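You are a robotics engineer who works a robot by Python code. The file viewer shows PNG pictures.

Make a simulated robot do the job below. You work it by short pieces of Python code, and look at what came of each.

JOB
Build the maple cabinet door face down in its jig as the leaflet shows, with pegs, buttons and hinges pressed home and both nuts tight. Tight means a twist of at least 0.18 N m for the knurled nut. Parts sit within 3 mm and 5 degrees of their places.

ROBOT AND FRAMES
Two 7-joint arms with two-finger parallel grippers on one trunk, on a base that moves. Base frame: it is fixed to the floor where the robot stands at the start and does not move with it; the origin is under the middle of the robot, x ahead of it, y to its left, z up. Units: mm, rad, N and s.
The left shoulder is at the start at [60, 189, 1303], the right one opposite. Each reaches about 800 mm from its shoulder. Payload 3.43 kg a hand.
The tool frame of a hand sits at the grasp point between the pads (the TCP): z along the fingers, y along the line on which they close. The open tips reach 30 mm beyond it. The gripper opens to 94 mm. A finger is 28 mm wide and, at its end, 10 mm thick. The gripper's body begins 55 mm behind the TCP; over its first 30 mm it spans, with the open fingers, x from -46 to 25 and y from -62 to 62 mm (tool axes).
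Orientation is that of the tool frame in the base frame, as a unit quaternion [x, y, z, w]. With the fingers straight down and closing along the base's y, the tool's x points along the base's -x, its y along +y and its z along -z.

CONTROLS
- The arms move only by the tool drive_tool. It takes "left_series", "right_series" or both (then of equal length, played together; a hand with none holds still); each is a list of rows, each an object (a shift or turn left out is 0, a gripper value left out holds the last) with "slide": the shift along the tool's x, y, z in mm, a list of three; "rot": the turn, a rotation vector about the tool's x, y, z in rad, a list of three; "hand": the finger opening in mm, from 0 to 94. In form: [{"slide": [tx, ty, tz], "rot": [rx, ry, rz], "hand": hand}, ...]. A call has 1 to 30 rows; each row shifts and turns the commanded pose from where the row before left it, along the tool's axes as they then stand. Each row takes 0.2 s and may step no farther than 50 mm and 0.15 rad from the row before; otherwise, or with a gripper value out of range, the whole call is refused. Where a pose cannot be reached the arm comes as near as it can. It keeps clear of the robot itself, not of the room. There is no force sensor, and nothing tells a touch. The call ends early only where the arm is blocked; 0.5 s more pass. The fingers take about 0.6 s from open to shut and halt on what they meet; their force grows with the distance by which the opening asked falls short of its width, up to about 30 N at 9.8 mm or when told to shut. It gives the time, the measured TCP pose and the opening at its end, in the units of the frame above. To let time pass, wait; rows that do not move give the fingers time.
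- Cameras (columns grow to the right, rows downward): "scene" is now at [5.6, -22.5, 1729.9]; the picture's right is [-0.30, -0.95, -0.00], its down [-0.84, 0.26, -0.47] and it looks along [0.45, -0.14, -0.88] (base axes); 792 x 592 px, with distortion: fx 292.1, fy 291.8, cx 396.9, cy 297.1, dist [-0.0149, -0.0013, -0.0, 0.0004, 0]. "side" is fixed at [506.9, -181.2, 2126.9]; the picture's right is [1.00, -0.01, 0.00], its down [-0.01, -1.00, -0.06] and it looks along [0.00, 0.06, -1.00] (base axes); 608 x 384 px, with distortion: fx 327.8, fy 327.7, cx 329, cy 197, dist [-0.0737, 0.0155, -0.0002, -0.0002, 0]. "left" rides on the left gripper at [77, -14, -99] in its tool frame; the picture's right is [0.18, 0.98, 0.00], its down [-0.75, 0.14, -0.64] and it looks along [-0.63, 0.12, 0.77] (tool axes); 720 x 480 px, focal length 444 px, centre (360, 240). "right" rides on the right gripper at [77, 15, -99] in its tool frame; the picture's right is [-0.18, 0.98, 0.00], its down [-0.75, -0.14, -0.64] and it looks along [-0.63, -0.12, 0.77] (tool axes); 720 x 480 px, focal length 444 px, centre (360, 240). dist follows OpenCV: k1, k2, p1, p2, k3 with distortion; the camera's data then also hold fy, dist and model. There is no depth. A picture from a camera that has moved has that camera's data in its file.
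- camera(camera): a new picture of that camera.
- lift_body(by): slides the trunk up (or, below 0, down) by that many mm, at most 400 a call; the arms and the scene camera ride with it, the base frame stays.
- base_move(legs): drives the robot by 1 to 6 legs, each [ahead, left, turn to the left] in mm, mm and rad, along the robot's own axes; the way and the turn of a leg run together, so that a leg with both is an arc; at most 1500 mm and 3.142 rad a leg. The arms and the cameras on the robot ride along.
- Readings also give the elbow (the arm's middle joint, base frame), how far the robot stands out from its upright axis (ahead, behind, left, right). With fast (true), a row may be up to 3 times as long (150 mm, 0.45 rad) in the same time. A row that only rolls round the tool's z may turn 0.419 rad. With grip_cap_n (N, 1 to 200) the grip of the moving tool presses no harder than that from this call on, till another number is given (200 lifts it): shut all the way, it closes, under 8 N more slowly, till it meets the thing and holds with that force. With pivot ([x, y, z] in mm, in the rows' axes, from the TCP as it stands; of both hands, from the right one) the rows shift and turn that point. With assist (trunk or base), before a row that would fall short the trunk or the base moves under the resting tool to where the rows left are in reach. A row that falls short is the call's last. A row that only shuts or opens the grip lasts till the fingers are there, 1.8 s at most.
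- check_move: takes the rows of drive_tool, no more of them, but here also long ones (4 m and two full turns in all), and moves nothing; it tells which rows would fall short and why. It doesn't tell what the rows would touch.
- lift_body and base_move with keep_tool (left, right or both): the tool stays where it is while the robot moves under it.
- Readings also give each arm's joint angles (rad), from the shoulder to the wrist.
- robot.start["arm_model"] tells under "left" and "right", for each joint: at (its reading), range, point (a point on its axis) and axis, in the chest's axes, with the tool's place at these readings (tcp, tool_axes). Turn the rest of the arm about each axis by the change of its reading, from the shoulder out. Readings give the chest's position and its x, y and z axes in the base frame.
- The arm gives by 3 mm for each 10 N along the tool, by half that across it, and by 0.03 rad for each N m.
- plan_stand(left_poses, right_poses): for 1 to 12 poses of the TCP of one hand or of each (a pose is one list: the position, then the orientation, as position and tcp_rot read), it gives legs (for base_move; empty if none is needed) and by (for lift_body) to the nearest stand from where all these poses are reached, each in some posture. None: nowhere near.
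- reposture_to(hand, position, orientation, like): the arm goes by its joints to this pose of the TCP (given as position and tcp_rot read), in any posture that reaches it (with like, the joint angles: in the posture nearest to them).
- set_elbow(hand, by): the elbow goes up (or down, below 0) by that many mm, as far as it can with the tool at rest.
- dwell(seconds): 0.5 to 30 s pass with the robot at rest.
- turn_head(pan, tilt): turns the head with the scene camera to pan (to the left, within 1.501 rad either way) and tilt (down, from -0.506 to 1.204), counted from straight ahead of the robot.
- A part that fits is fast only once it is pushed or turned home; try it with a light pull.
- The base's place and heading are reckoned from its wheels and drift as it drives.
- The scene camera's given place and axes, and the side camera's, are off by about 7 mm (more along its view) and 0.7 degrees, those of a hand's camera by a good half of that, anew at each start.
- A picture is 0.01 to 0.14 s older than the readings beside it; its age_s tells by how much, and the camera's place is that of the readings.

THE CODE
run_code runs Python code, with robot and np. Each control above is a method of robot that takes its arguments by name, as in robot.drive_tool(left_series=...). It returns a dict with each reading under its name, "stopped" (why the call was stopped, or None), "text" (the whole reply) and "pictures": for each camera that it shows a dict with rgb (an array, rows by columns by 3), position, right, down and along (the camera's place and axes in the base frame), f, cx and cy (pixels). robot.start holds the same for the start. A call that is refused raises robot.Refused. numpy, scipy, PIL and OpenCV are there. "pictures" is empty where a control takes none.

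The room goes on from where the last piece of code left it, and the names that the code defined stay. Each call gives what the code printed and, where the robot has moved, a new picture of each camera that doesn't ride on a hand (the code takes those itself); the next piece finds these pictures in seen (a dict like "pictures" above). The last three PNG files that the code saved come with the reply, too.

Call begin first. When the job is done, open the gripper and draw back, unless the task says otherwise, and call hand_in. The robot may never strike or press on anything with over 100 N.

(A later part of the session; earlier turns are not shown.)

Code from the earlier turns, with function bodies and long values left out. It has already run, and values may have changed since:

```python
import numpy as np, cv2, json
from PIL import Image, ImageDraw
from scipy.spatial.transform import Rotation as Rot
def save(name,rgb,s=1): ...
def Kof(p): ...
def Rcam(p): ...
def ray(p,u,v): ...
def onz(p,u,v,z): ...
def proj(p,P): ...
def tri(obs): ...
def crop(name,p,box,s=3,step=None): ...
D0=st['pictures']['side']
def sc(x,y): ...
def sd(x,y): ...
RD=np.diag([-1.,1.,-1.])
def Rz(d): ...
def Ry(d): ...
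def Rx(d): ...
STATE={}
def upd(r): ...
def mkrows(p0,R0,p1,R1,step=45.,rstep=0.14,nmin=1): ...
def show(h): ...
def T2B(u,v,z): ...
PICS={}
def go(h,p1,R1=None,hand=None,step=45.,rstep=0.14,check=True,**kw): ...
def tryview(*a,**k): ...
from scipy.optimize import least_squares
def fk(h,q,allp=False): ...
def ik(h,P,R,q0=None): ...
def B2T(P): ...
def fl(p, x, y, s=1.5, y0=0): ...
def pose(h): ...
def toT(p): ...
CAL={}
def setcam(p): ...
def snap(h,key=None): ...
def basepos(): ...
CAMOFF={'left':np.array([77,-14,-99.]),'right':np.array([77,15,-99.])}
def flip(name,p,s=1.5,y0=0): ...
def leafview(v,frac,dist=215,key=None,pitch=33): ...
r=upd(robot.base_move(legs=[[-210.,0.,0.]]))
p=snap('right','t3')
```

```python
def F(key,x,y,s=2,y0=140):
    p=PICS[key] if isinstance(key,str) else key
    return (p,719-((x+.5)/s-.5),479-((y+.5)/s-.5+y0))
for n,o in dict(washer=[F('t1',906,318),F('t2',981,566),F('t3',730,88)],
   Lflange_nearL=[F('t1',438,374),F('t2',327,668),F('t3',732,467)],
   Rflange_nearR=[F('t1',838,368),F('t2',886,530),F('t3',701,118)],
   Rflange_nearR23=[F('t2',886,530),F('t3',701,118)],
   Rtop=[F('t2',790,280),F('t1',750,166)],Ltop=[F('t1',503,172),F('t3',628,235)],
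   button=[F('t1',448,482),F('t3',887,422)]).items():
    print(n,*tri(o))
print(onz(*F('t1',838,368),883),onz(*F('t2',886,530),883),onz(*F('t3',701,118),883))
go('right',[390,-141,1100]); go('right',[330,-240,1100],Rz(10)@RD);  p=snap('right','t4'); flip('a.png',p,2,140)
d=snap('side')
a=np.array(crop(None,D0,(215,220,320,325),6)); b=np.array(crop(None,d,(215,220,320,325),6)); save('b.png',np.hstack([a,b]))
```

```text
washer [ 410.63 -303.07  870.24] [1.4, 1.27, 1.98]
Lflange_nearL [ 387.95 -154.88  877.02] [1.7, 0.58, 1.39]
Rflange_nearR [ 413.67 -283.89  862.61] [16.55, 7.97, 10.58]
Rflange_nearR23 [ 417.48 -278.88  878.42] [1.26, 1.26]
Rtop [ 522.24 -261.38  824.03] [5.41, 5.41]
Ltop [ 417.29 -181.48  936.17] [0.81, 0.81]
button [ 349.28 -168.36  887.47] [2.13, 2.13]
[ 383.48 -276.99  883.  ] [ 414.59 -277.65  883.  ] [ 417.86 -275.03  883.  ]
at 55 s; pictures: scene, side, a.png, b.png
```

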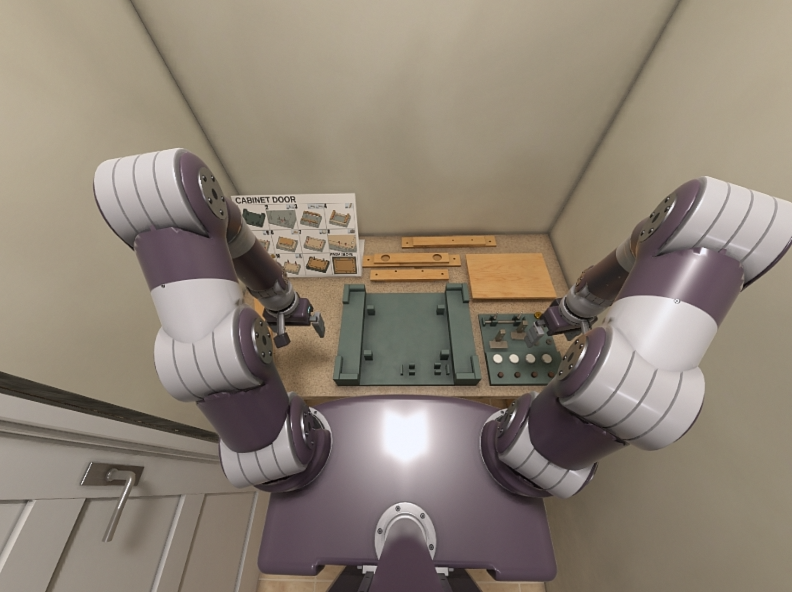

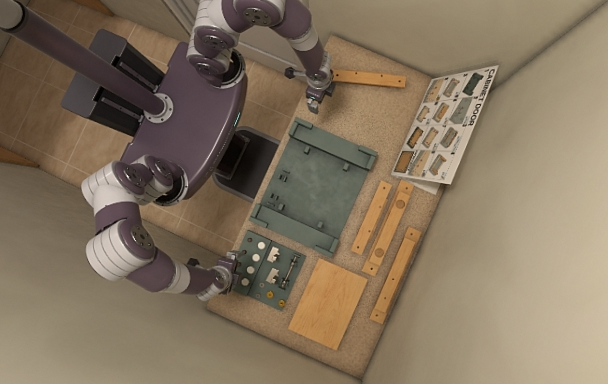

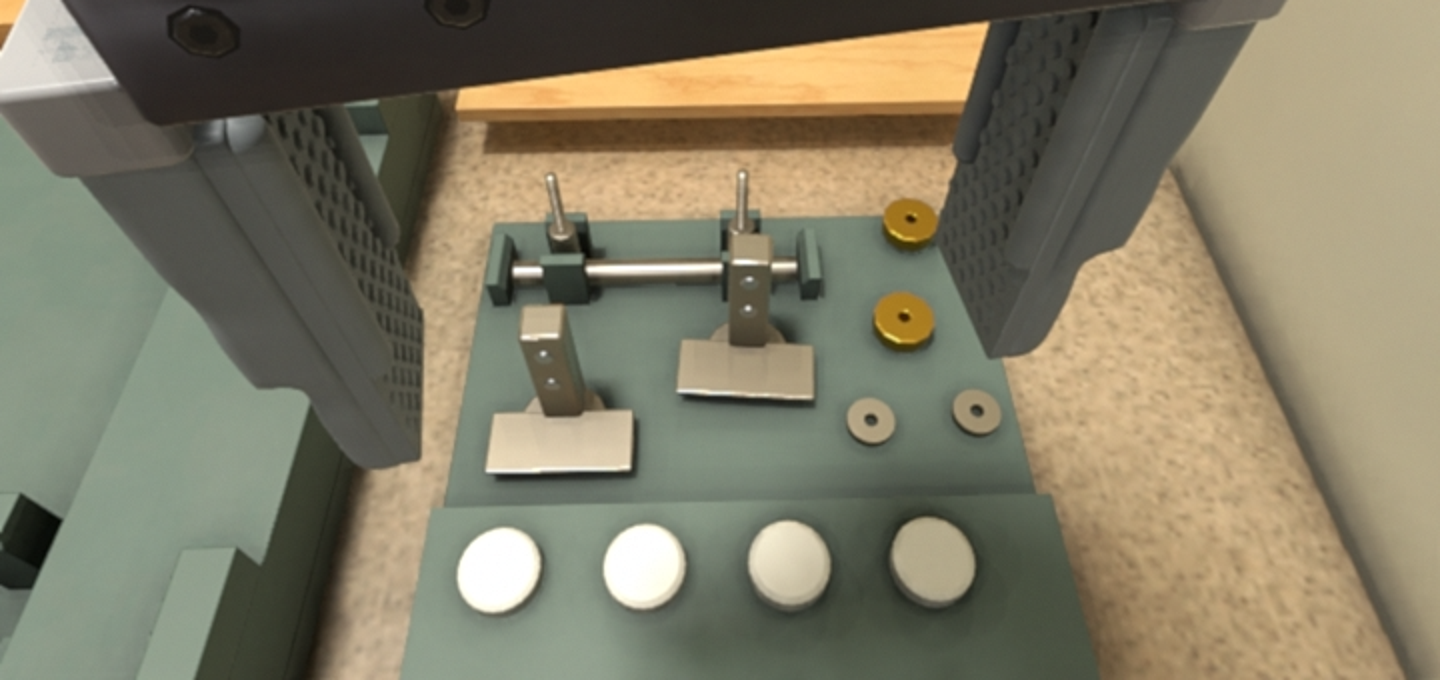

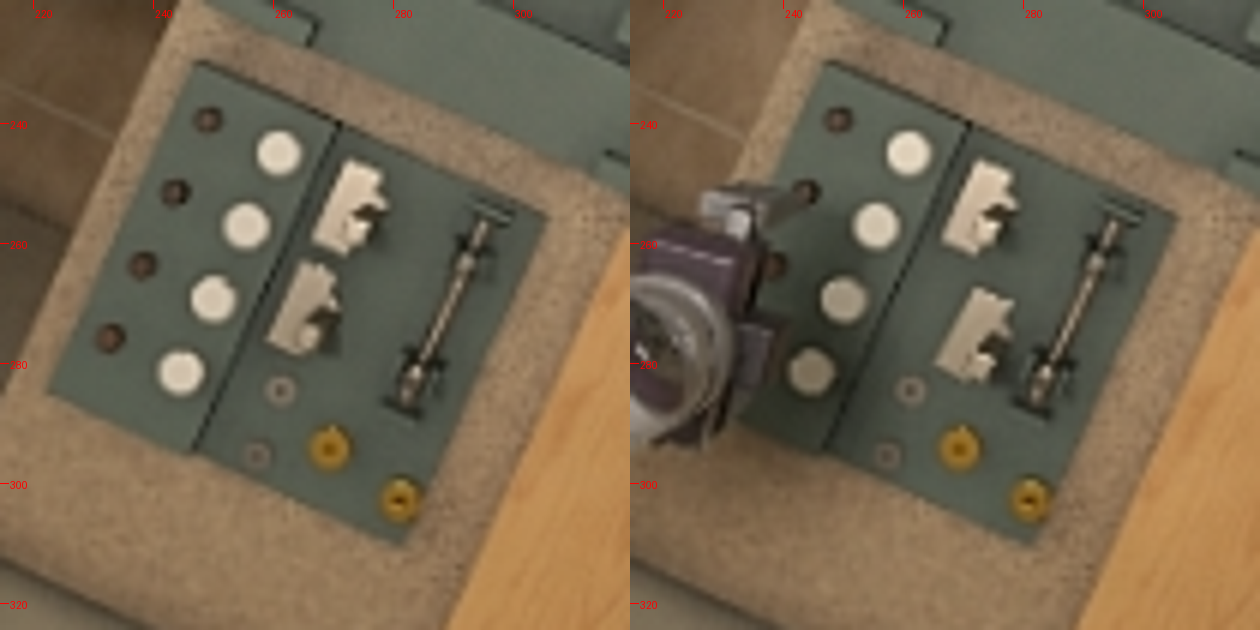

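```python
def viewpose(h,tgt,yaw,dist,pitch=0,ang=28):
    R=Rz(yaw)@Ry(-pitch)@RD; a=np.radians(ang+pitch); s=1 if h=='left' else -1
    d=Rz(yaw+s*10)@np.array([np.sin(a),0,-np.cos(a)])
    return np.array(tgt,float)-dist*d-R@CAMOFF[h],R
def look(h,tgt,yaw,dist,pitch=0,key=None,ang=28):
    p,R=viewpose(h,tgt,yaw,dist,pitch,ang); go(h,p,R); robot.dwell(seconds=0.5); upd(robot.dwell(seconds=0.5)); return snap(h,key)
i=0
for yaw,dist,pitch in [(-10,260,0),(-10,380,0),(-50,270,0),(-90,270,0),(-120,300,0),(-70,360,0),(-30,290,-10),(30,270,0),(70,270,0),(100,300,0),(40,360,0),(0,300,12)]:
    try:
        p=look('left',(470,440,862),yaw,dist,pitch,key=f'cL{i}'); print(i,p['tp'],STATE['left_joint angles']); i+=1
    except RuntimeError as e: print(e)
def sheet(name,keys,cols=4,s=0.5):
    ims=[cv2.resize(PICS[k]['rgb'][::-1,::-1],None,fx=s,fy=s,interpolation=cv2.INTER_AREA) for k in keys]
    while len(ims)%cols: ims.append(ims[0]*0)
    save(name,np.vstack([np.hstack(ims[j:j+cols]) for j in range(0,len(ims),cols)]))
KL=[f'cL{j}' for j in range(i)]; sheet('a.png',KL)
```

```text
0 [425.54 441.51 991.9 ] [0.375, 0.918, 0.129, 1.862, 0.014, 0.229, -0.555]
1 [ 369.58  439.22 1098.8 ] [0.431, 0.539, 0.117, 2.157, 0.0, 0.328, -0.597]
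2 [ 433.84  473.73 1001.7 ] [0.442, 0.92, 0.127, 1.782, 0.003, 0.312, -1.312]
3 [ 461.92  487.09 1001.4 ] [0.44, 0.983, 0.096, 1.651, -0.007, 0.41, -1.995]
4 [ 491.14  497.99 1027.5 ] [0.438, 0.995, 0.045, 1.546, -0.003, 0.552, -2.522]
5 [ 425.19  518.84 1081.4 ] [0.55, 0.738, 0.099, 1.796, 0.0, 0.499, -1.766]
6 [ 443.07  453.65 1026.3 ] [0.321, 0.883, 0.154, 1.674, -0.239, 0.564, -0.628]
7 [ 432.89  409.01 1001.2 ] [0.283, 0.826, 0.269, 1.796, -0.026, 0.248, 0.271]
8 [ 463.13  390.67 1001.9 ] [0.225, 0.85, 0.239, 1.717, 0.007, 0.333, 0.997]
9 [ 489.54  383.01 1027.8 ] [0.188, 0.84, 0.194, 1.651, -0.002, 0.454, 1.564]
10 [ 411.7   369.66 1080.9 ] [0.19, 0.524, 0.272, 1.984, -0.012, 0.361, 0.532]
11 [ 374.86  420.08 1010.  ] [0.421, 0.016, 1.377, 1.424, 0.595, 0.155, -0.995]
at 86 s; pictures: scene, side, a.png
```

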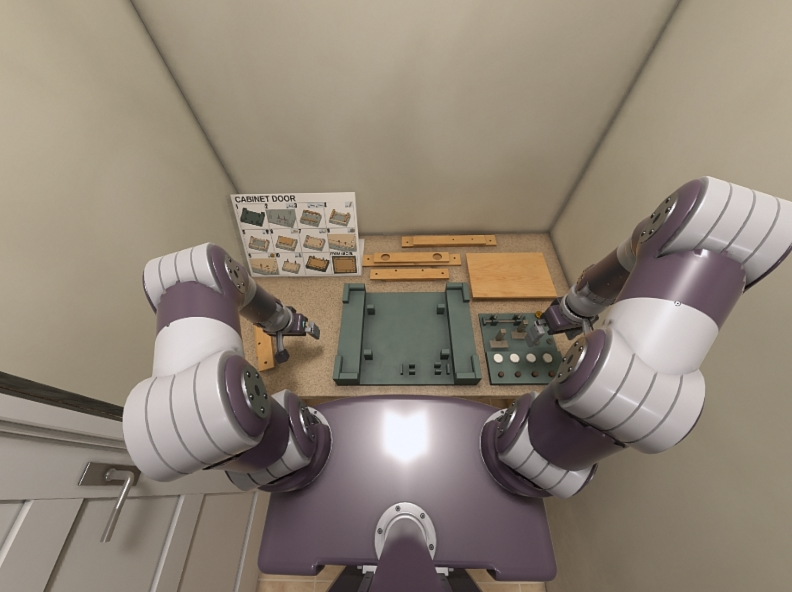

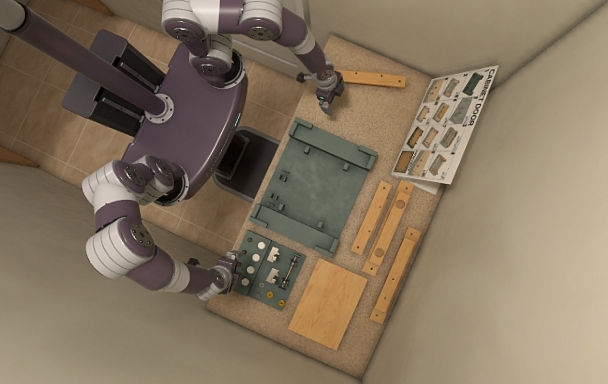

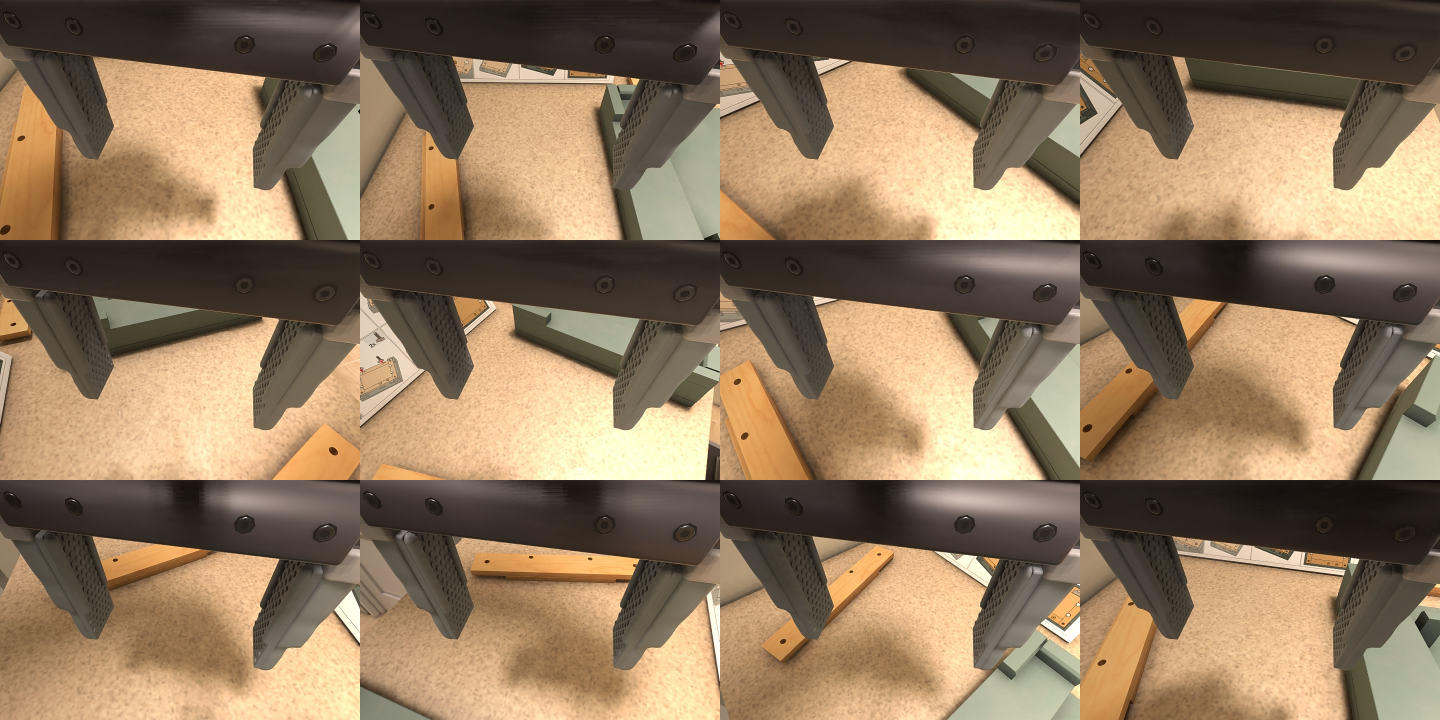

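```python
i=0
for yaw,dist,pitch in [(10,380,0),(10,290,0),(45,290,0),(80,290,0),(110,310,0),(50,380,0),(20,310,-10),(-30,290,0),(-70,290,0),(-110,310,0),(-50,380,0),(0,320,10)]:
    try:
        p=look('right',(480,-170,875),yaw,dist,pitch,key=f'cR{i}'); print(i,p['tp'],STATE['right_joint angles']); i+=1
    except RuntimeError as e: print(e)
KR=[f'cR{j}' for j in range(i)]; sheet('a.png',KR)
```

```text
0 [ 381.07 -171.12 1110.4 ] [0.302, 0.258, 0.534, 1.902, 0.0, 0.447, -0.485]
1 [ 423.01 -172.08 1031.2 ] [0.269, 0.545, 0.569, 1.676, 0.0, 0.354, -0.452]
2 [ 432.35 -203.89 1032.7 ] [0.344, 0.588, 0.538, 1.607, 0.01, 0.412, -1.141]
3 [ 462.68 -224.83 1033.1 ] [0.367, 0.682, 0.48, 1.477, 0.003, 0.504, -1.77]
4 [ 492.13 -236.93 1049.3 ] [0.365, 0.735, 0.414, 1.372, 0.0, 0.62, -2.29]
5 [ 404.45 -233.67 1110.8 ] [0.447, 0.363, 0.497, 1.733, -0.002, 0.546, -1.325]
6 [ 446.25 -181.21 1060.2 ] [0.229, 0.618, 0.473, 1.504, -0.145, 0.696, -0.468]
7 [ 433.91 -134.27 1032.6 ] [0.164, 0.525, 0.609, 1.639, 0.0, 0.372, 0.356]
8 [ 468.04 -113.72 1032.6 ] [0.094, 0.606, 0.557, 1.527, -0.007, 0.45, 1.131]
9 [ 511.73 -110.58 1047.6 ] [0.082, 0.696, 0.464, 1.379, 0.005, 0.604, 1.826]
10 [ 429.68  -85.36 1112.7 ] [0.028, 0.305, 0.55, 1.752, 0.0, 0.525, 0.843]
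11 [ 379.53 -149.59 1043.8 ] [0.271, 0.106, 1.04, 1.709, 0.4, 0.129, -0.675]
at 118 s; pictures: scene, side, a.png
```

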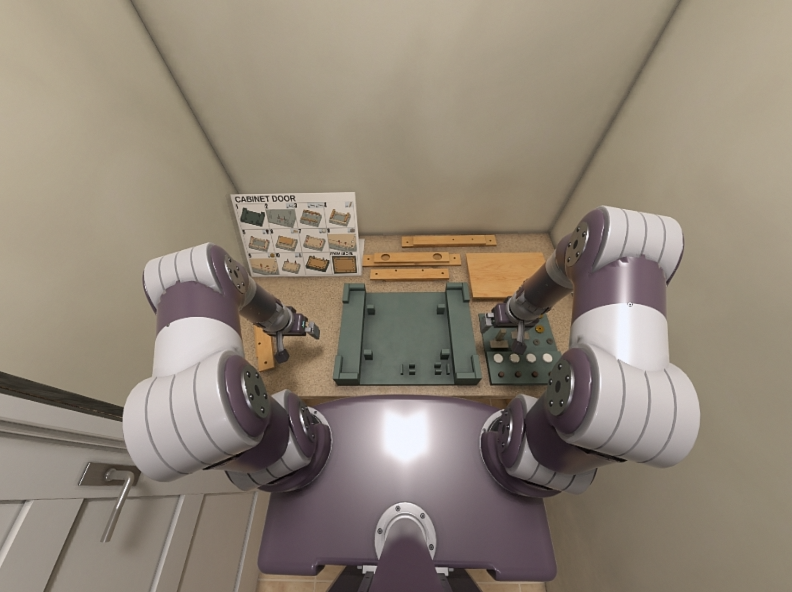

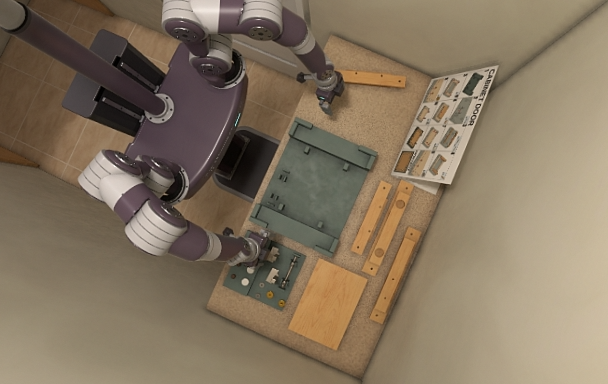

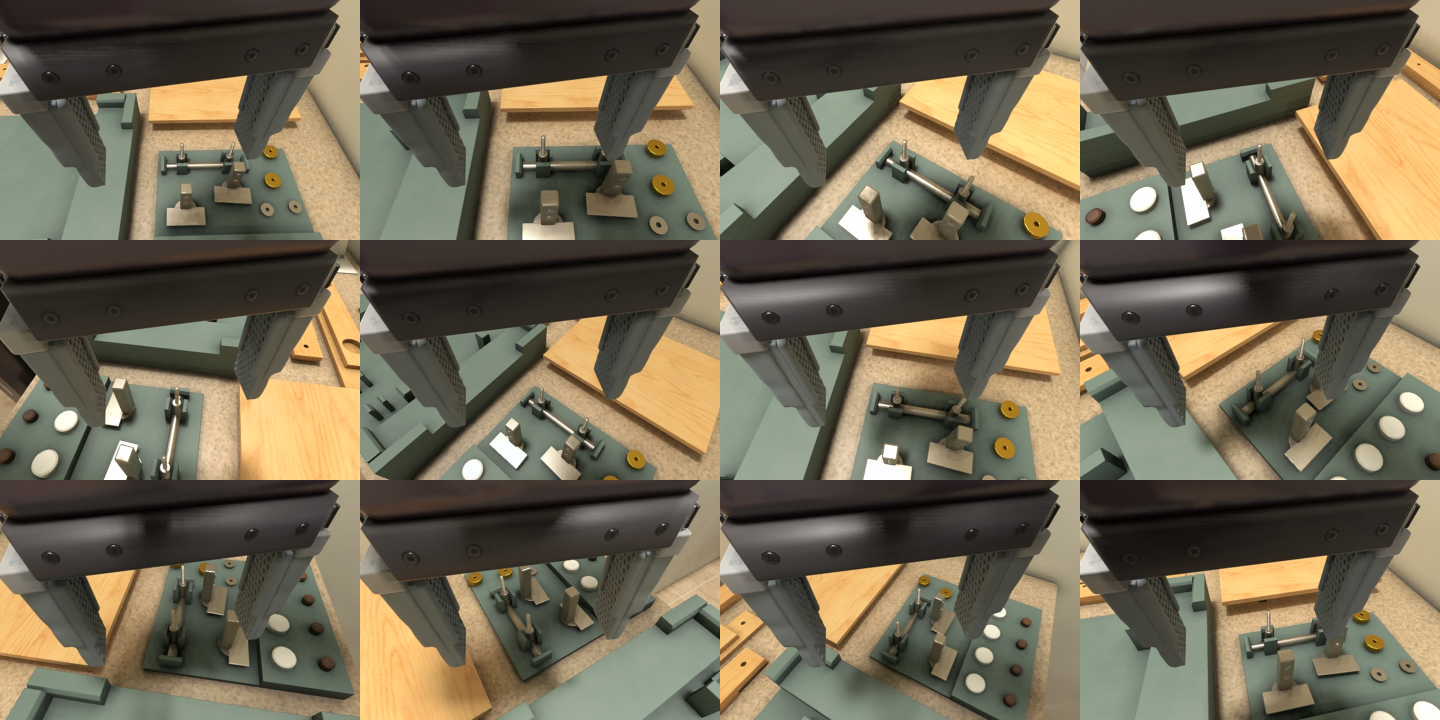

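```python
lib5 = r'''
def ortho(p,z,box,res=0.5,img=None,interp=cv2.INTER_CUBIC):
    # box=(u0,u1,v0,v1); picture: up=+u, right=-v
    u0,u1,v0,v1=box;H=int(round((u1-u0)/res));W=int(round((v1-v0)/res))
    M=np.array([[0,-res,u1],[-res,0,v1],[0,0,z]],float)-np.outer(p['position'],[0,0,1])
    if p.get('dist') is not None:
        yy,xx=np.mgrid[:H,:W];P=np.stack([u1-res*yy,v1-res*xx,z+0*xx],-1).reshape(-1,3)
        uv=proj(p,P).reshape(H,W,2).astype(np.float32)
        return cv2.remap(p['rgb'] if img is None else img,uv[...,0],uv[...,1],interp)
    Hm=Kof(p)@Rcam(p).T@M
    return cv2.warpPerspective(p['rgb'] if img is None else img,Hm,(W,H),flags=interp|cv2.WARP_INVERSE_MAP)
def gridded(im,box,res,step=20,lines=False,marks=()):
    u0,u1,v0,v1=box;im=Image.fromarray(np.ascontiguousarray(im));d=ImageDraw.Draw(im,'RGBA')
    for u in np.arange(np.ceil(u0/step)*step,u1+1e-6,step):
        y=(u1-u)/res;d.line([(0,y),(im.width if lines else 8,y)],fill=(255,0,0,90 if lines else 255));d.text((10,y-5),'%g'%u,fill=(255,0,0))
    for v in np.arange(np.ceil(v0/step)*step,v1+1e-6,step):
        x=(v1-v)/res;d.line([(x,0),(x,im.height if lines else 8)],fill=(255,0,0,90 if lines else 255));d.text((x-8,10),'%g'%v,fill=(255,0,0))
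    for m in marks:
        x=(v1-m[1])/res;y=(u1-m[0])/res
        d.line([(x-4,y),(x+4,y)],fill=(0,0,255));d.line([(x,y-4),(x,y+4)],fill=(0,0,255))
        if len(m)>2: r=m[2]/res;d.ellipse([x-r,y-r,x+r,y+r],outline=(0,0,255,200))
    return np.array(im)
def og(p,z,box,res=0.5,step=20,lines=False,marks=()):
    if isinstance(p,str): p=PICS[p]
    return gridded(ortho(p,z,box,res),box,res,step,lines,marks)
def tile(name,ims,cols=2):
    ims=list(ims);H=max(i.shape[0] for i in ims);W=max(i.shape[1] for i in ims)
    ims=[np.pad(i,((0,H-i.shape[0]+2),(0,W-i.shape[1]+2),(0,0))) for i in ims]
    while len(ims)%cols: ims.append(ims[0]*0)
    save(name,np.vstack([np.hstack(ims[j:j+cols]) for j in range(0,len(ims),cols)]))
def freemask(h):
    m=np.full((480,720),255,np.uint8)
    if h=='left':
        polys=[[(0,0),(1440,0),(1440,430),(1300,610),(1210,690),(1100,770),(1005,760),(1000,580),(1035,480),(1100,330),(380,245),(440,400),(465,500),(400,650),(330,640),(270,560),(200,500),(30,250),(0,220)]]
    else:
        polys=[[(0,0),(1440,0),(1440,200),(1290,300),(1140,530),(1040,650),(980,650),(925,520),(975,315),(350,395),(435,590),(435,755),(350,760),(240,680),(60,470),(0,440)]]
    cv2.fillPoly(m,[np.array(np.array(q)/2,np.int32) for q in polys],0)
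    return m[::-1,::-1].copy()
'''
open('lib5.py','w').write(lib5); exec(lib5)
box=(260,780,-480,-20)
tile('a.png',[og(k,862,box,1,50) for k in ['cR0','cR5','cR10','cR2','cR8','t4']],3)
box=(260,720,280,700)
tile('b.png',[og(k,862,box,1,50) for k in ['cL1','cL5','cL10','cL2','cL8','cL4']],3)
```

```text
at 118 s; pictures: a.png, b.png
```

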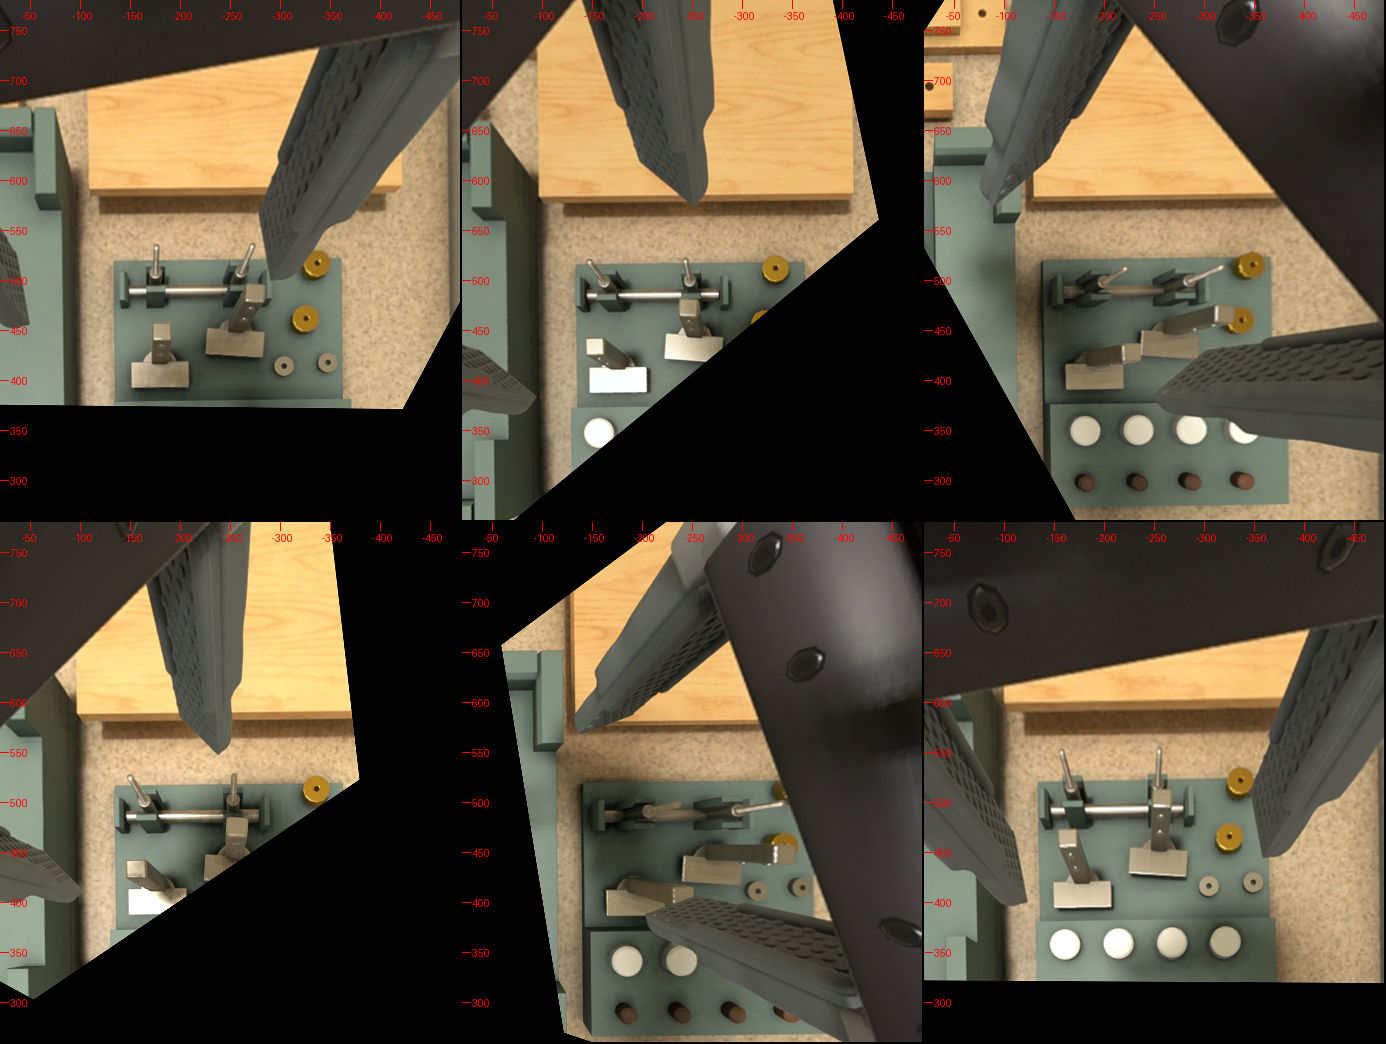

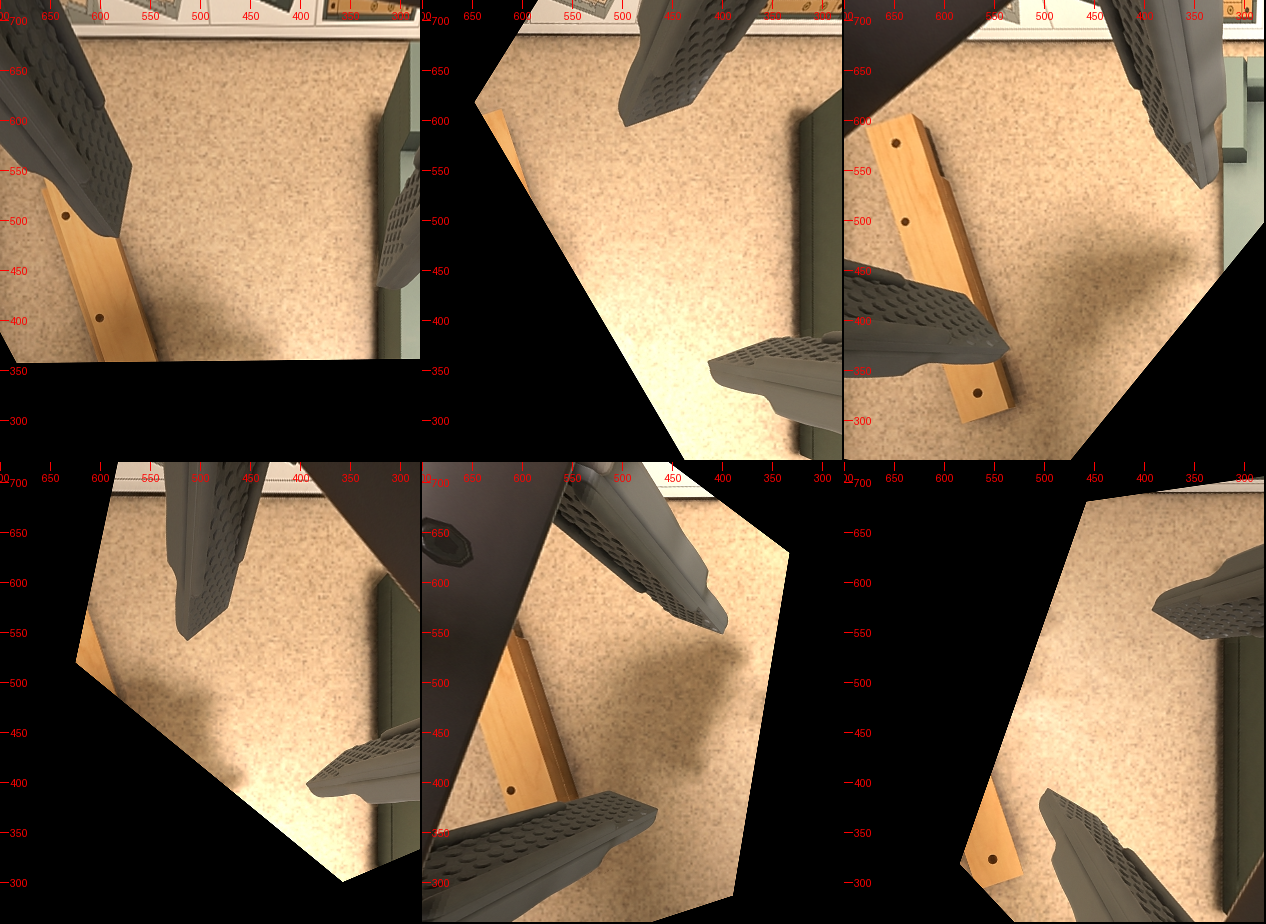

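```python
lib6 = r'''
def bandp(im,s1=1.2,s2=7):
    g=np.log(im.astype(np.float32)[...,2]*0.6+im.astype(np.float32)[...,1]*0.4+10); return cv2.GaussianBlur(g,(0,0),s1)-cv2.GaussianBlur(g,(0,0),s2)
def subpix(c,loc):
    x,y=loc
    if 0<x<c.shape[1]-1 and 0<y<c.shape[0]-1:
        dx=0.5*(c[y,x-1]-c[y,x+1])/(c[y,x-1]-2*c[y,x]+c[y,x+1]);dy=0.5*(c[y-1,x]-c[y+1,x])/(c[y-1,x]-2*c[y,x]+c[y+1,x]);return x+dx,y+dy
def planematch(ps,z,box,regions,half=18,srch=20,grid=14,thr=0.65,res=0.5):
    u0,u1,v0,v1=box;O=[];M=[]
    for p in ps:
        O.append(bandp(ortho(p,z,box,res)));m=ortho(p,z,box,res,img=freemask(p['cam']),interp=cv2.INTER_NEAREST)
        M.append(cv2.erode(m,np.ones((2*half+9,2*half+9),np.uint8),borderValue=0)>0)
    out=[]
    pts=[(u,v) for (a,b,c,d) in regions for u in np.arange(a,b+1,grid) for v in np.arange(c,d+1,grid)]
    for i in range(len(ps)):
        for j in range(i+1,len(ps)):
            for u,v in pts:
                y=int(round((u1-u)/res));x=int(round((v1-v)/res));k=half+srch
                if not(k<=y<O[i].shape[0]-k and k<=x<O[i].shape[1]-k and M[i][y,x] and M[j][y,x]): continue
                c=cv2.matchTemplate(O[j][y-k:y+k+1,x-k:x+k+1],O[i][y-half:y+half+1,x-half:x+half+1],cv2.TM_CCOEFF_NORMED)
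                _,mx,_,loc=cv2.minMaxLoc(c);s=subpix(c,loc)
                if mx<thr or s is None: continue
                Pi=[u1-y*res,v1-x*res,z];Pj=[Pi[0]-(s[1]-srch)*res,Pi[1]-(s[0]-srch)*res,z]
                out.append([i,j,*proj(ps[i],Pi)[0],*proj(ps[j],Pj)[0],mx])
    return np.array(out)
def nominal(ps):
    t=np.mean([p['tR'].T@(p['raw'][0]-p['tp']) for p in ps],0)
    R=Rot.from_matrix([p['tR'].T@p['raw'][1] for p in ps]).mean().as_matrix();return t,R
def handeye(ps,m,z0,sp=0.4,sr=0.002,sm=0.3,fitf=True,maxn=2500):
    if len(m)>maxn: m=m[np.random.RandomState(0).choice(len(m),maxn,replace=False)]
    t0,R0=nominal(ps);n=len(ps);TP=np.array([p['tp'] for p in ps]);TR=np.array([p['tR'] for p in ps])
    I=m[:,0].astype(int);J=m[:,1].astype(int)
    def cams(x):
        t=t0+x[:3];R=R0@Rot.from_rotvec(x[3:6]/1000).as_matrix();d=x[8:].reshape(n,6)
        TRc=Rot.from_rotvec(d[:,3:]/1000).as_matrix()@TR
        return TP+d[:,:3]+TRc@t,TRc@R,443.8+x[6],t,R
    def res(x):
        C,RR,f,_,_=cams(x)
        def hit(I,uv):
            r=np.einsum('nij,nj->ni',RR[I],np.c_[(uv-[360,240])/f,np.ones(len(I))]);return C[I]+r*((z0+x[7]-C[I][:,2])/r[:,2])[:,None]
        e=(hit(I,m[:,2:4])-hit(J,m[:,4:6]))[:,:2]
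        return e
    def f(x):
        d=x[8:].reshape(n,6);e=res(x)/sm;r=np.linalg.norm(e,axis=1,keepdims=True)+1e-9
        e=e/r*np.sqrt(np.log1p(r**2))
        return np.r_[e.ravel(),(d[:,:3]/sp).ravel(),(d[:,3:]/1000/sr).ravel(),x[:3]/5,x[3:6]/10,x[6]/(3 if fitf else 1e-3)]
    x=np.zeros(8+6*n)
    s=least_squares(lambda x:np.r_[res(x).ravel()/3,x[8:]/1.,x[:6]/8,x[6]/.1],x,loss='soft_l1');s=least_squares(f,s.x)
    x=s.x;e=np.linalg.norm(res(x),axis=1);sd=np.sqrt(np.diag(np.linalg.inv(s.jac.T@s.jac)))
    print('n',len(m),'med err',np.median(e).round(3),'dt',x[:3],'+-',sd[:3],'dr mrad',x[3:6],'+-',sd[3:6],'df',x[6].round(2),'z',(z0+x[7]).round(2),'+-',sd[7].round(2))
    d=x[8:].reshape(n,6);print('pose resid std',d.std(0))
    C,RR,ff,t,R=cams(x);return (t,R,ff),d
'''
open('lib6.py','w').write(lib6); exec(lib6)
import time; t0=time.time()
PL=[PICS[k] for k in KL]
mL=planematch(PL,862,(260,720,300,640),[(290,660,350,520)],grid=22); print(len(mL),time.time()-t0)
cL,dL=handeye(PL,mL,862); print(dL,time.time()-t0)
cL2,dL2=handeye(PL,mL,862,fitf=False)
PR=[PICS[k] for k in KR+['t1','t2','t3','t4']]
mR=planematch(PR,862,(260,640,-500,-70),[(535,560,-430,-110),(300,560,-445,-385),(300,520,-122,-116)],grid=10,half=14,thr=0.7); print(len(mR),np.bincount(np.r_[mR[:,0],mR[:,1]].astype(int)))
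cR,dR=handeye(PR,mR,862,fitf=False); print(dR)
```

```text
3818 3.4741287231445312
n 2500 med err 0.033 dt [-3.23 -0.31  7.6 ] +- [0.44 0.57 1.6 ] dr mrad [-4.95  0.15 -6.98] +- [0.6  2.64 3.08] df 0.72 z 858.02 +- 1.44
pose resid std [0.49 0.52 0.39 1.1  0.96 0.98]
[[-0.31  0.03  0.78  0.19 -1.18  1.42]
 [ 0.48  0.51  0.14  0.76  0.34  0.79]
 [-0.61 -0.27 -0.69  2.37 -0.23 -0.39]
 [ 0.16  0.05 -0.35  0.93  1.62  0.15]
 [ 0.23  0.72 -0.02  1.25  0.01  0.76]
 [-0.01  0.14 -0.42  1.27  1.1  -0.68]
 [ 0.14 -0.38 -0.33  2.26  0.27 -0.43]
 [ 0.7   0.02  0.33  0.98 -1.91 -0.17]
 [-1.18  0.99 -0.16  3.06 -0.03 -1.26]
 [-0.04 -0.7   0.3  -0.02 -0.94 -0.37]
 [-0.06 -0.39  0.17 -0.29 -0.9   1.64]
 [ 0.49 -0.73  0.25 -0.77 -0.87 -1.77]] 5.394322872161865
n 2500 med err 0.034 dt [-3.31 -0.29  7.58] +- [0.44 0.57 1.6 ] dr mrad [-5.01  0.1  -6.94] +- [0.6  2.64 3.08] df 0.0 z 858.0 +- 1.44
pose resid std [0.5  0.52 0.39 1.06 0.91 1.02]
5491 [1001  782  693  610  531  878  907  812  691  477  866  810  238  618  288  780]
n 2500 med err 0.078 dt [ 3.14 -1.25 -0.91] +- [0.34 0.39 1.73] dr mrad [ 1.47 -7.88  6.1 ] +- [0.61 1.6  1.88] df 0.0 z 855.11 +- 1.65
pose resid std [0.44 0.4  0.46 1.33 1.25 1.01]
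[[ 0.27 -0.07 -0.39  1.79  1.45 -0.86]
 [ 0.08  0.24  0.42  1.62  0.28 -0.77]
 [ 0.08  0.15  0.45 -0.24 -2.11 -2.09]
 [-0.47 -0.26  0.02  0.17  0.18 -0.55]
 [-0.35  0.71  0.18  2.76 -0.8   1.81]
 [-0.65 -0.46  0.7   1.49  1.05 -0.27]
 [ 0.07 -0.    0.02 -2.13 -1.03 -0.29]
 [-0.51 -0.63 -0.52 -0.35  0.55  0.91]
 [-0.07  0.54 -0.55  1.01 -0.51 -0.2 ]
 [ 0.5  -0.34  1.09  0.42 -0.06  0.57]
 [ 0.14  0.31 -0.03 -0.5  -0.09  1.47]
 [ 0.03 -0.2  -0.52 -1.85  0.79  1.63]
 [ 0.6  -0.04  0.04 -0.07  2.45 -0.12]
 [-0.46 -0.65 -0.36 -0.85 -2.78 -0.14]
 [-0.3   0.58 -0.1   1.55 -0.43 -0.73]
 [ 1.02  0.13 -0.44  1.49  0.69 -0.59]]
at 118 s; pictures: none, as the robot has not moved
```

```python
CAL['left']=cL2; CAL['right']=cR
def grip(h,g,n=4,**kw):
    r=upd(robot.drive_tool(**{h+'_series':[{'hand':float(g)}]+[{}]*(n-1)},**kw)); return STATE[h+'_finger_gap']
go('left',[430,440,1000],RD); go('right',[560,-240,1030],RD)
for h in('left','right'):
    for g in (94,60,30,10,0):
        print(h,g,grip(h,g),pose(h)[0]); snap(h,f'g{h}{g}')
def rawcrop(key,box,s,step=20):
    p=PICS[key] if isinstance(key,str) else key
    return np.array(crop(None,p,box,s,step))
tile('a.png',[rawcrop(f'gleft{g}',(150,80,570,330),1.7) for g in (94,60,30,0)])
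tile('b.png',[rawcrop(f'gright{g}',(150,80,570,330),1.7) for g in (94,60,30,0)])
```

```text
left 94 93.9 [429.9  439.45 999.2 ]
left 60 59.8 [430.08 439.31 999.3 ]
left 30 30.1 [430.21 439.26 999.5 ]
left 10 10.1 [ 431.03  439.86 1000.  ]
left 0 0.0 [ 430.85  439.77 1000.2 ]
right 94 94.3 [ 558.89 -241.12 1028.7 ]
right 60 60.2 [ 559.15 -241.22 1028.7 ]
right 30 29.9 [ 558.8  -239.73 1028.8 ]
right 10 10.0 [ 558.97 -239.87 1028.8 ]
right 0 0.0 [ 558.93 -240.   1028.8 ]
at 134 s; pictures: scene, side, a.png, b.png
```

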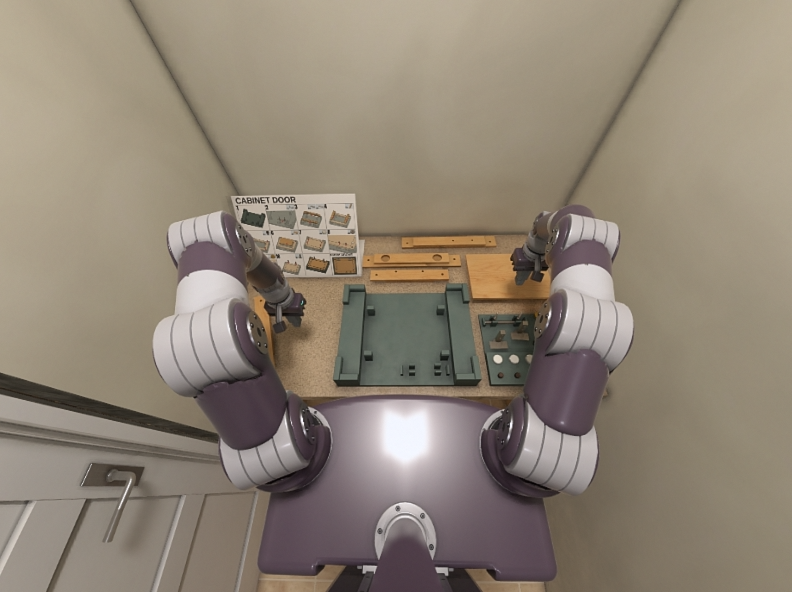

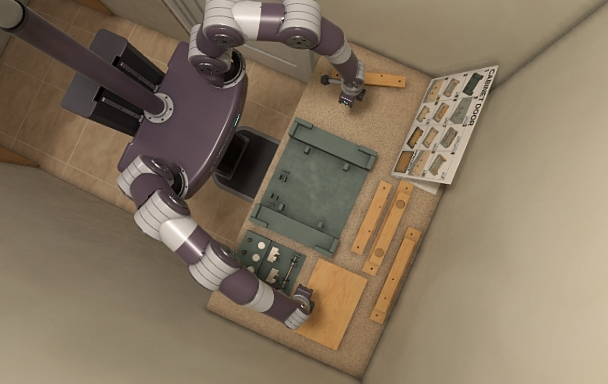

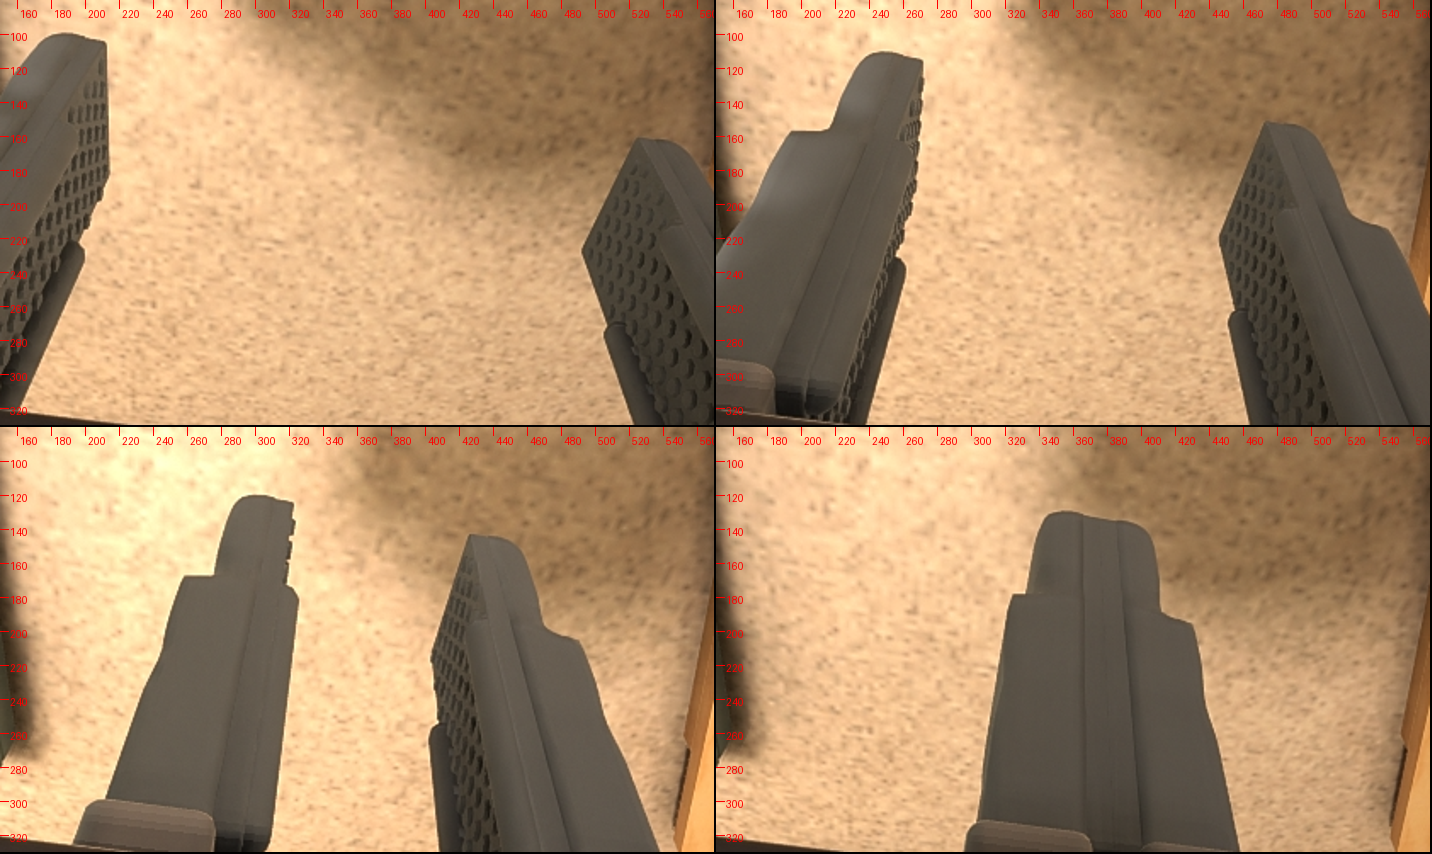

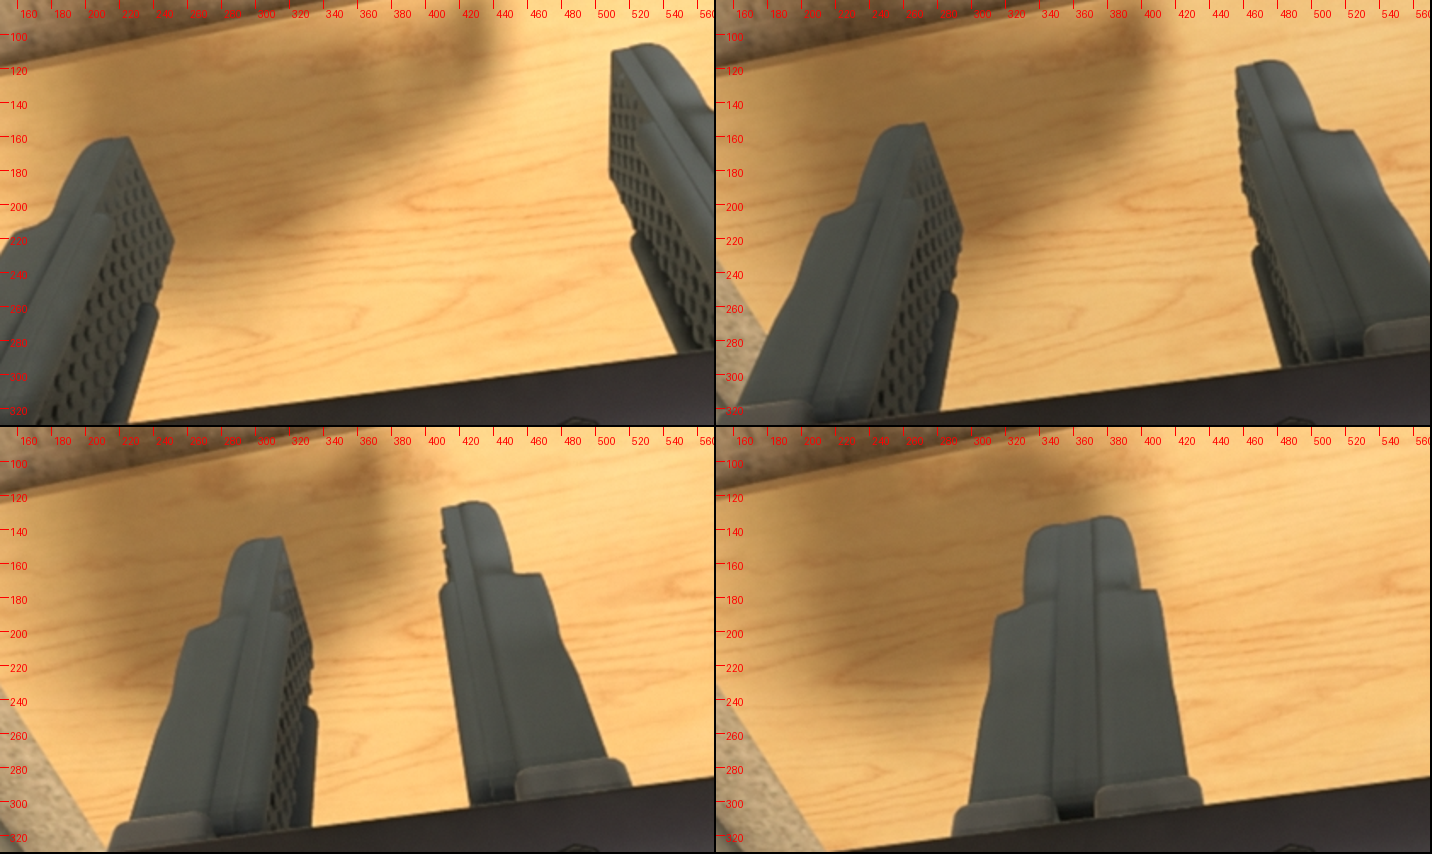

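```python
def toolcam(h,dy=0):
    t,R,f=CAL[h]; return dict(position=t-np.array([0,dy,0]),right=R[:,0],down=R[:,1],along=R[:,2],f=f,cx=360,cy=240)
def q(x,y,c,r): return 150+(x-c*716+.5)/1.7-.5, 80+(y-r*427+.5)/1.7-.5
# near tip corners
L=[(toolcam('left',-47),*q(107,41,0,0)),(toolcam('left',47),*q(638,138,0,0)),(toolcam('left',-30),*q(923,59,1,0)),(toolcam('left',30),*q(1266,122,1,0)),(toolcam('left',-15),*q(294,501,0,1)),(toolcam('left',15),*q(470,534,0,1))]
print('left near',*tri(L))
L=[(toolcam('left',-47),*q(110,176,0,0)),(toolcam('left',47),*q(581,250,0,0)),(toolcam('left',30),*q(1219,238,1,0)),(toolcam('left',15),*q(431,656,0,1))]
print('left far',*tri(L))
L=[(toolcam('right',-47),*q(130,136,0,0)),(toolcam('right',47),*q(611,51,0,0)),(toolcam('right',-30),*q(926,122,1,0)),(toolcam('right',30),*q(1235,67,1,0)),(toolcam('right',-15),*q(283,537,0,1)),(toolcam('right',15),*q(441,508,0,1))]
print('right near',*tri(L))
L=[(toolcam('right',-47),*q(175,240,0,0)),(toolcam('right',47),*q(609,177,0,0)),(toolcam('right',-30),*q(963,228,1,0)),(toolcam('right',-15),*q(313,644,0,1))]
print('right far',*tri(L))
# real drift of the left hand among the gripper pictures
ps=[dict(PICS[f'gleft{g}']) for g in (94,60,30,10,0)]
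for p in ps[1:]:
    a=bandp(ps[0]['rgb'])[10:90,250:500];b=bandp(p['rgb'])[10:90,250:500]
    c=cv2.matchTemplate(b,a[12:-12,12:-12],cv2.TM_CCOEFF_NORMED);print(np.array(subpix(c,cv2.minMaxLoc(c)[3]))-12,p['tp']-ps[0]['tp'],Rot.from_matrix(p['tR']@ps[0]['tR'].T).as_rotvec()*1000)
```

```text
left near [15.16 -0.12 28.09] [0.4, 0.27, 0.23, 0.21, 0.59, 0.44]
left far [-12.14   0.19  28.9 ] [0.13, 0.38, 0.17, 0.47]
right near [14.81  0.77 32.42] [0.28, 0.24, 0.17, 0.06, 0.39, 0.44]
right far [-11.84   0.4   32.49] [0.4, 1.11, 0.39, 0.52]
[0.19 0.27] [ 0.17 -0.14  0.1 ] [0. 0. 0.]
[0.25 0.28] [ 0.31 -0.19  0.3 ] [-0.43  1.95 -0.  ]
[0.4  0.86] [1.13 0.41 0.8 ] [-2.8   3.48 -0.01]
[ 0.9  -0.99] [0.95 0.33 1.  ] [-1.53 -2.38  0.  ]
at 134 s; pictures: none, as the robot has not moved
```

```python
CAL['left']=(cL2[0]+[0,0,1.5],cL2[1],443.8); CAL['right']=(cR[0]+[0,-0.3,-2.4],cR[1],443.8)
for p in PICS.values():
    if p.get('cam') in CAL and 'raw' in p: setcam(p)
grip('left',94); grip('right',94)
go('left',[380,430,1100],RD)
go('right',[450,-100,1060],RD)
p=look('right',(310,40,880),0,240,key='j1'); show('right'); flip('a.png',p,2,140)
p=look('right',(310,40,880),80,240,key='j2'); show('right'); flip('b.png',p,2,140)
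p=look('right',(310,20,880),-90,240,key='j3'); show('right'); flip('c.png',p,2,140)
```

```text
right p [276.11  46.31 993.6 ] z [0.0, 0.0, -1.0] y [-0.002, 1.0, 0.0] gap 94.0 q [-0.525, 0.159, 1.126, 1.805, 0.017, 0.052, 0.501] elb [218.4, -76.8, 1468.8] chest z 1299.1
right p [299.52   8.1  991.8 ] z [0.001, 0.002, -1.0] y [-0.985, 0.174, -0.001] gap 94.0 q [-0.34, 0.126, 1.145, 1.777, 0.024, 0.091, -1.086] elb [215.8, -112.1, 1462.6] chest z 1292.4
right p [314.39  52.58 994.1 ] z [-0.0, -0.004, -1.0] y [1.0, 0.001, -0.0] gap 94.0 q [-0.48, 0.195, 1.07, 1.702, -0.01, 0.178, 2.051] elb [227.8, -87.9, 1460.6] chest z 1287.0
at 152 s; pictures: scene, side, a.png, b.png, c.png
```

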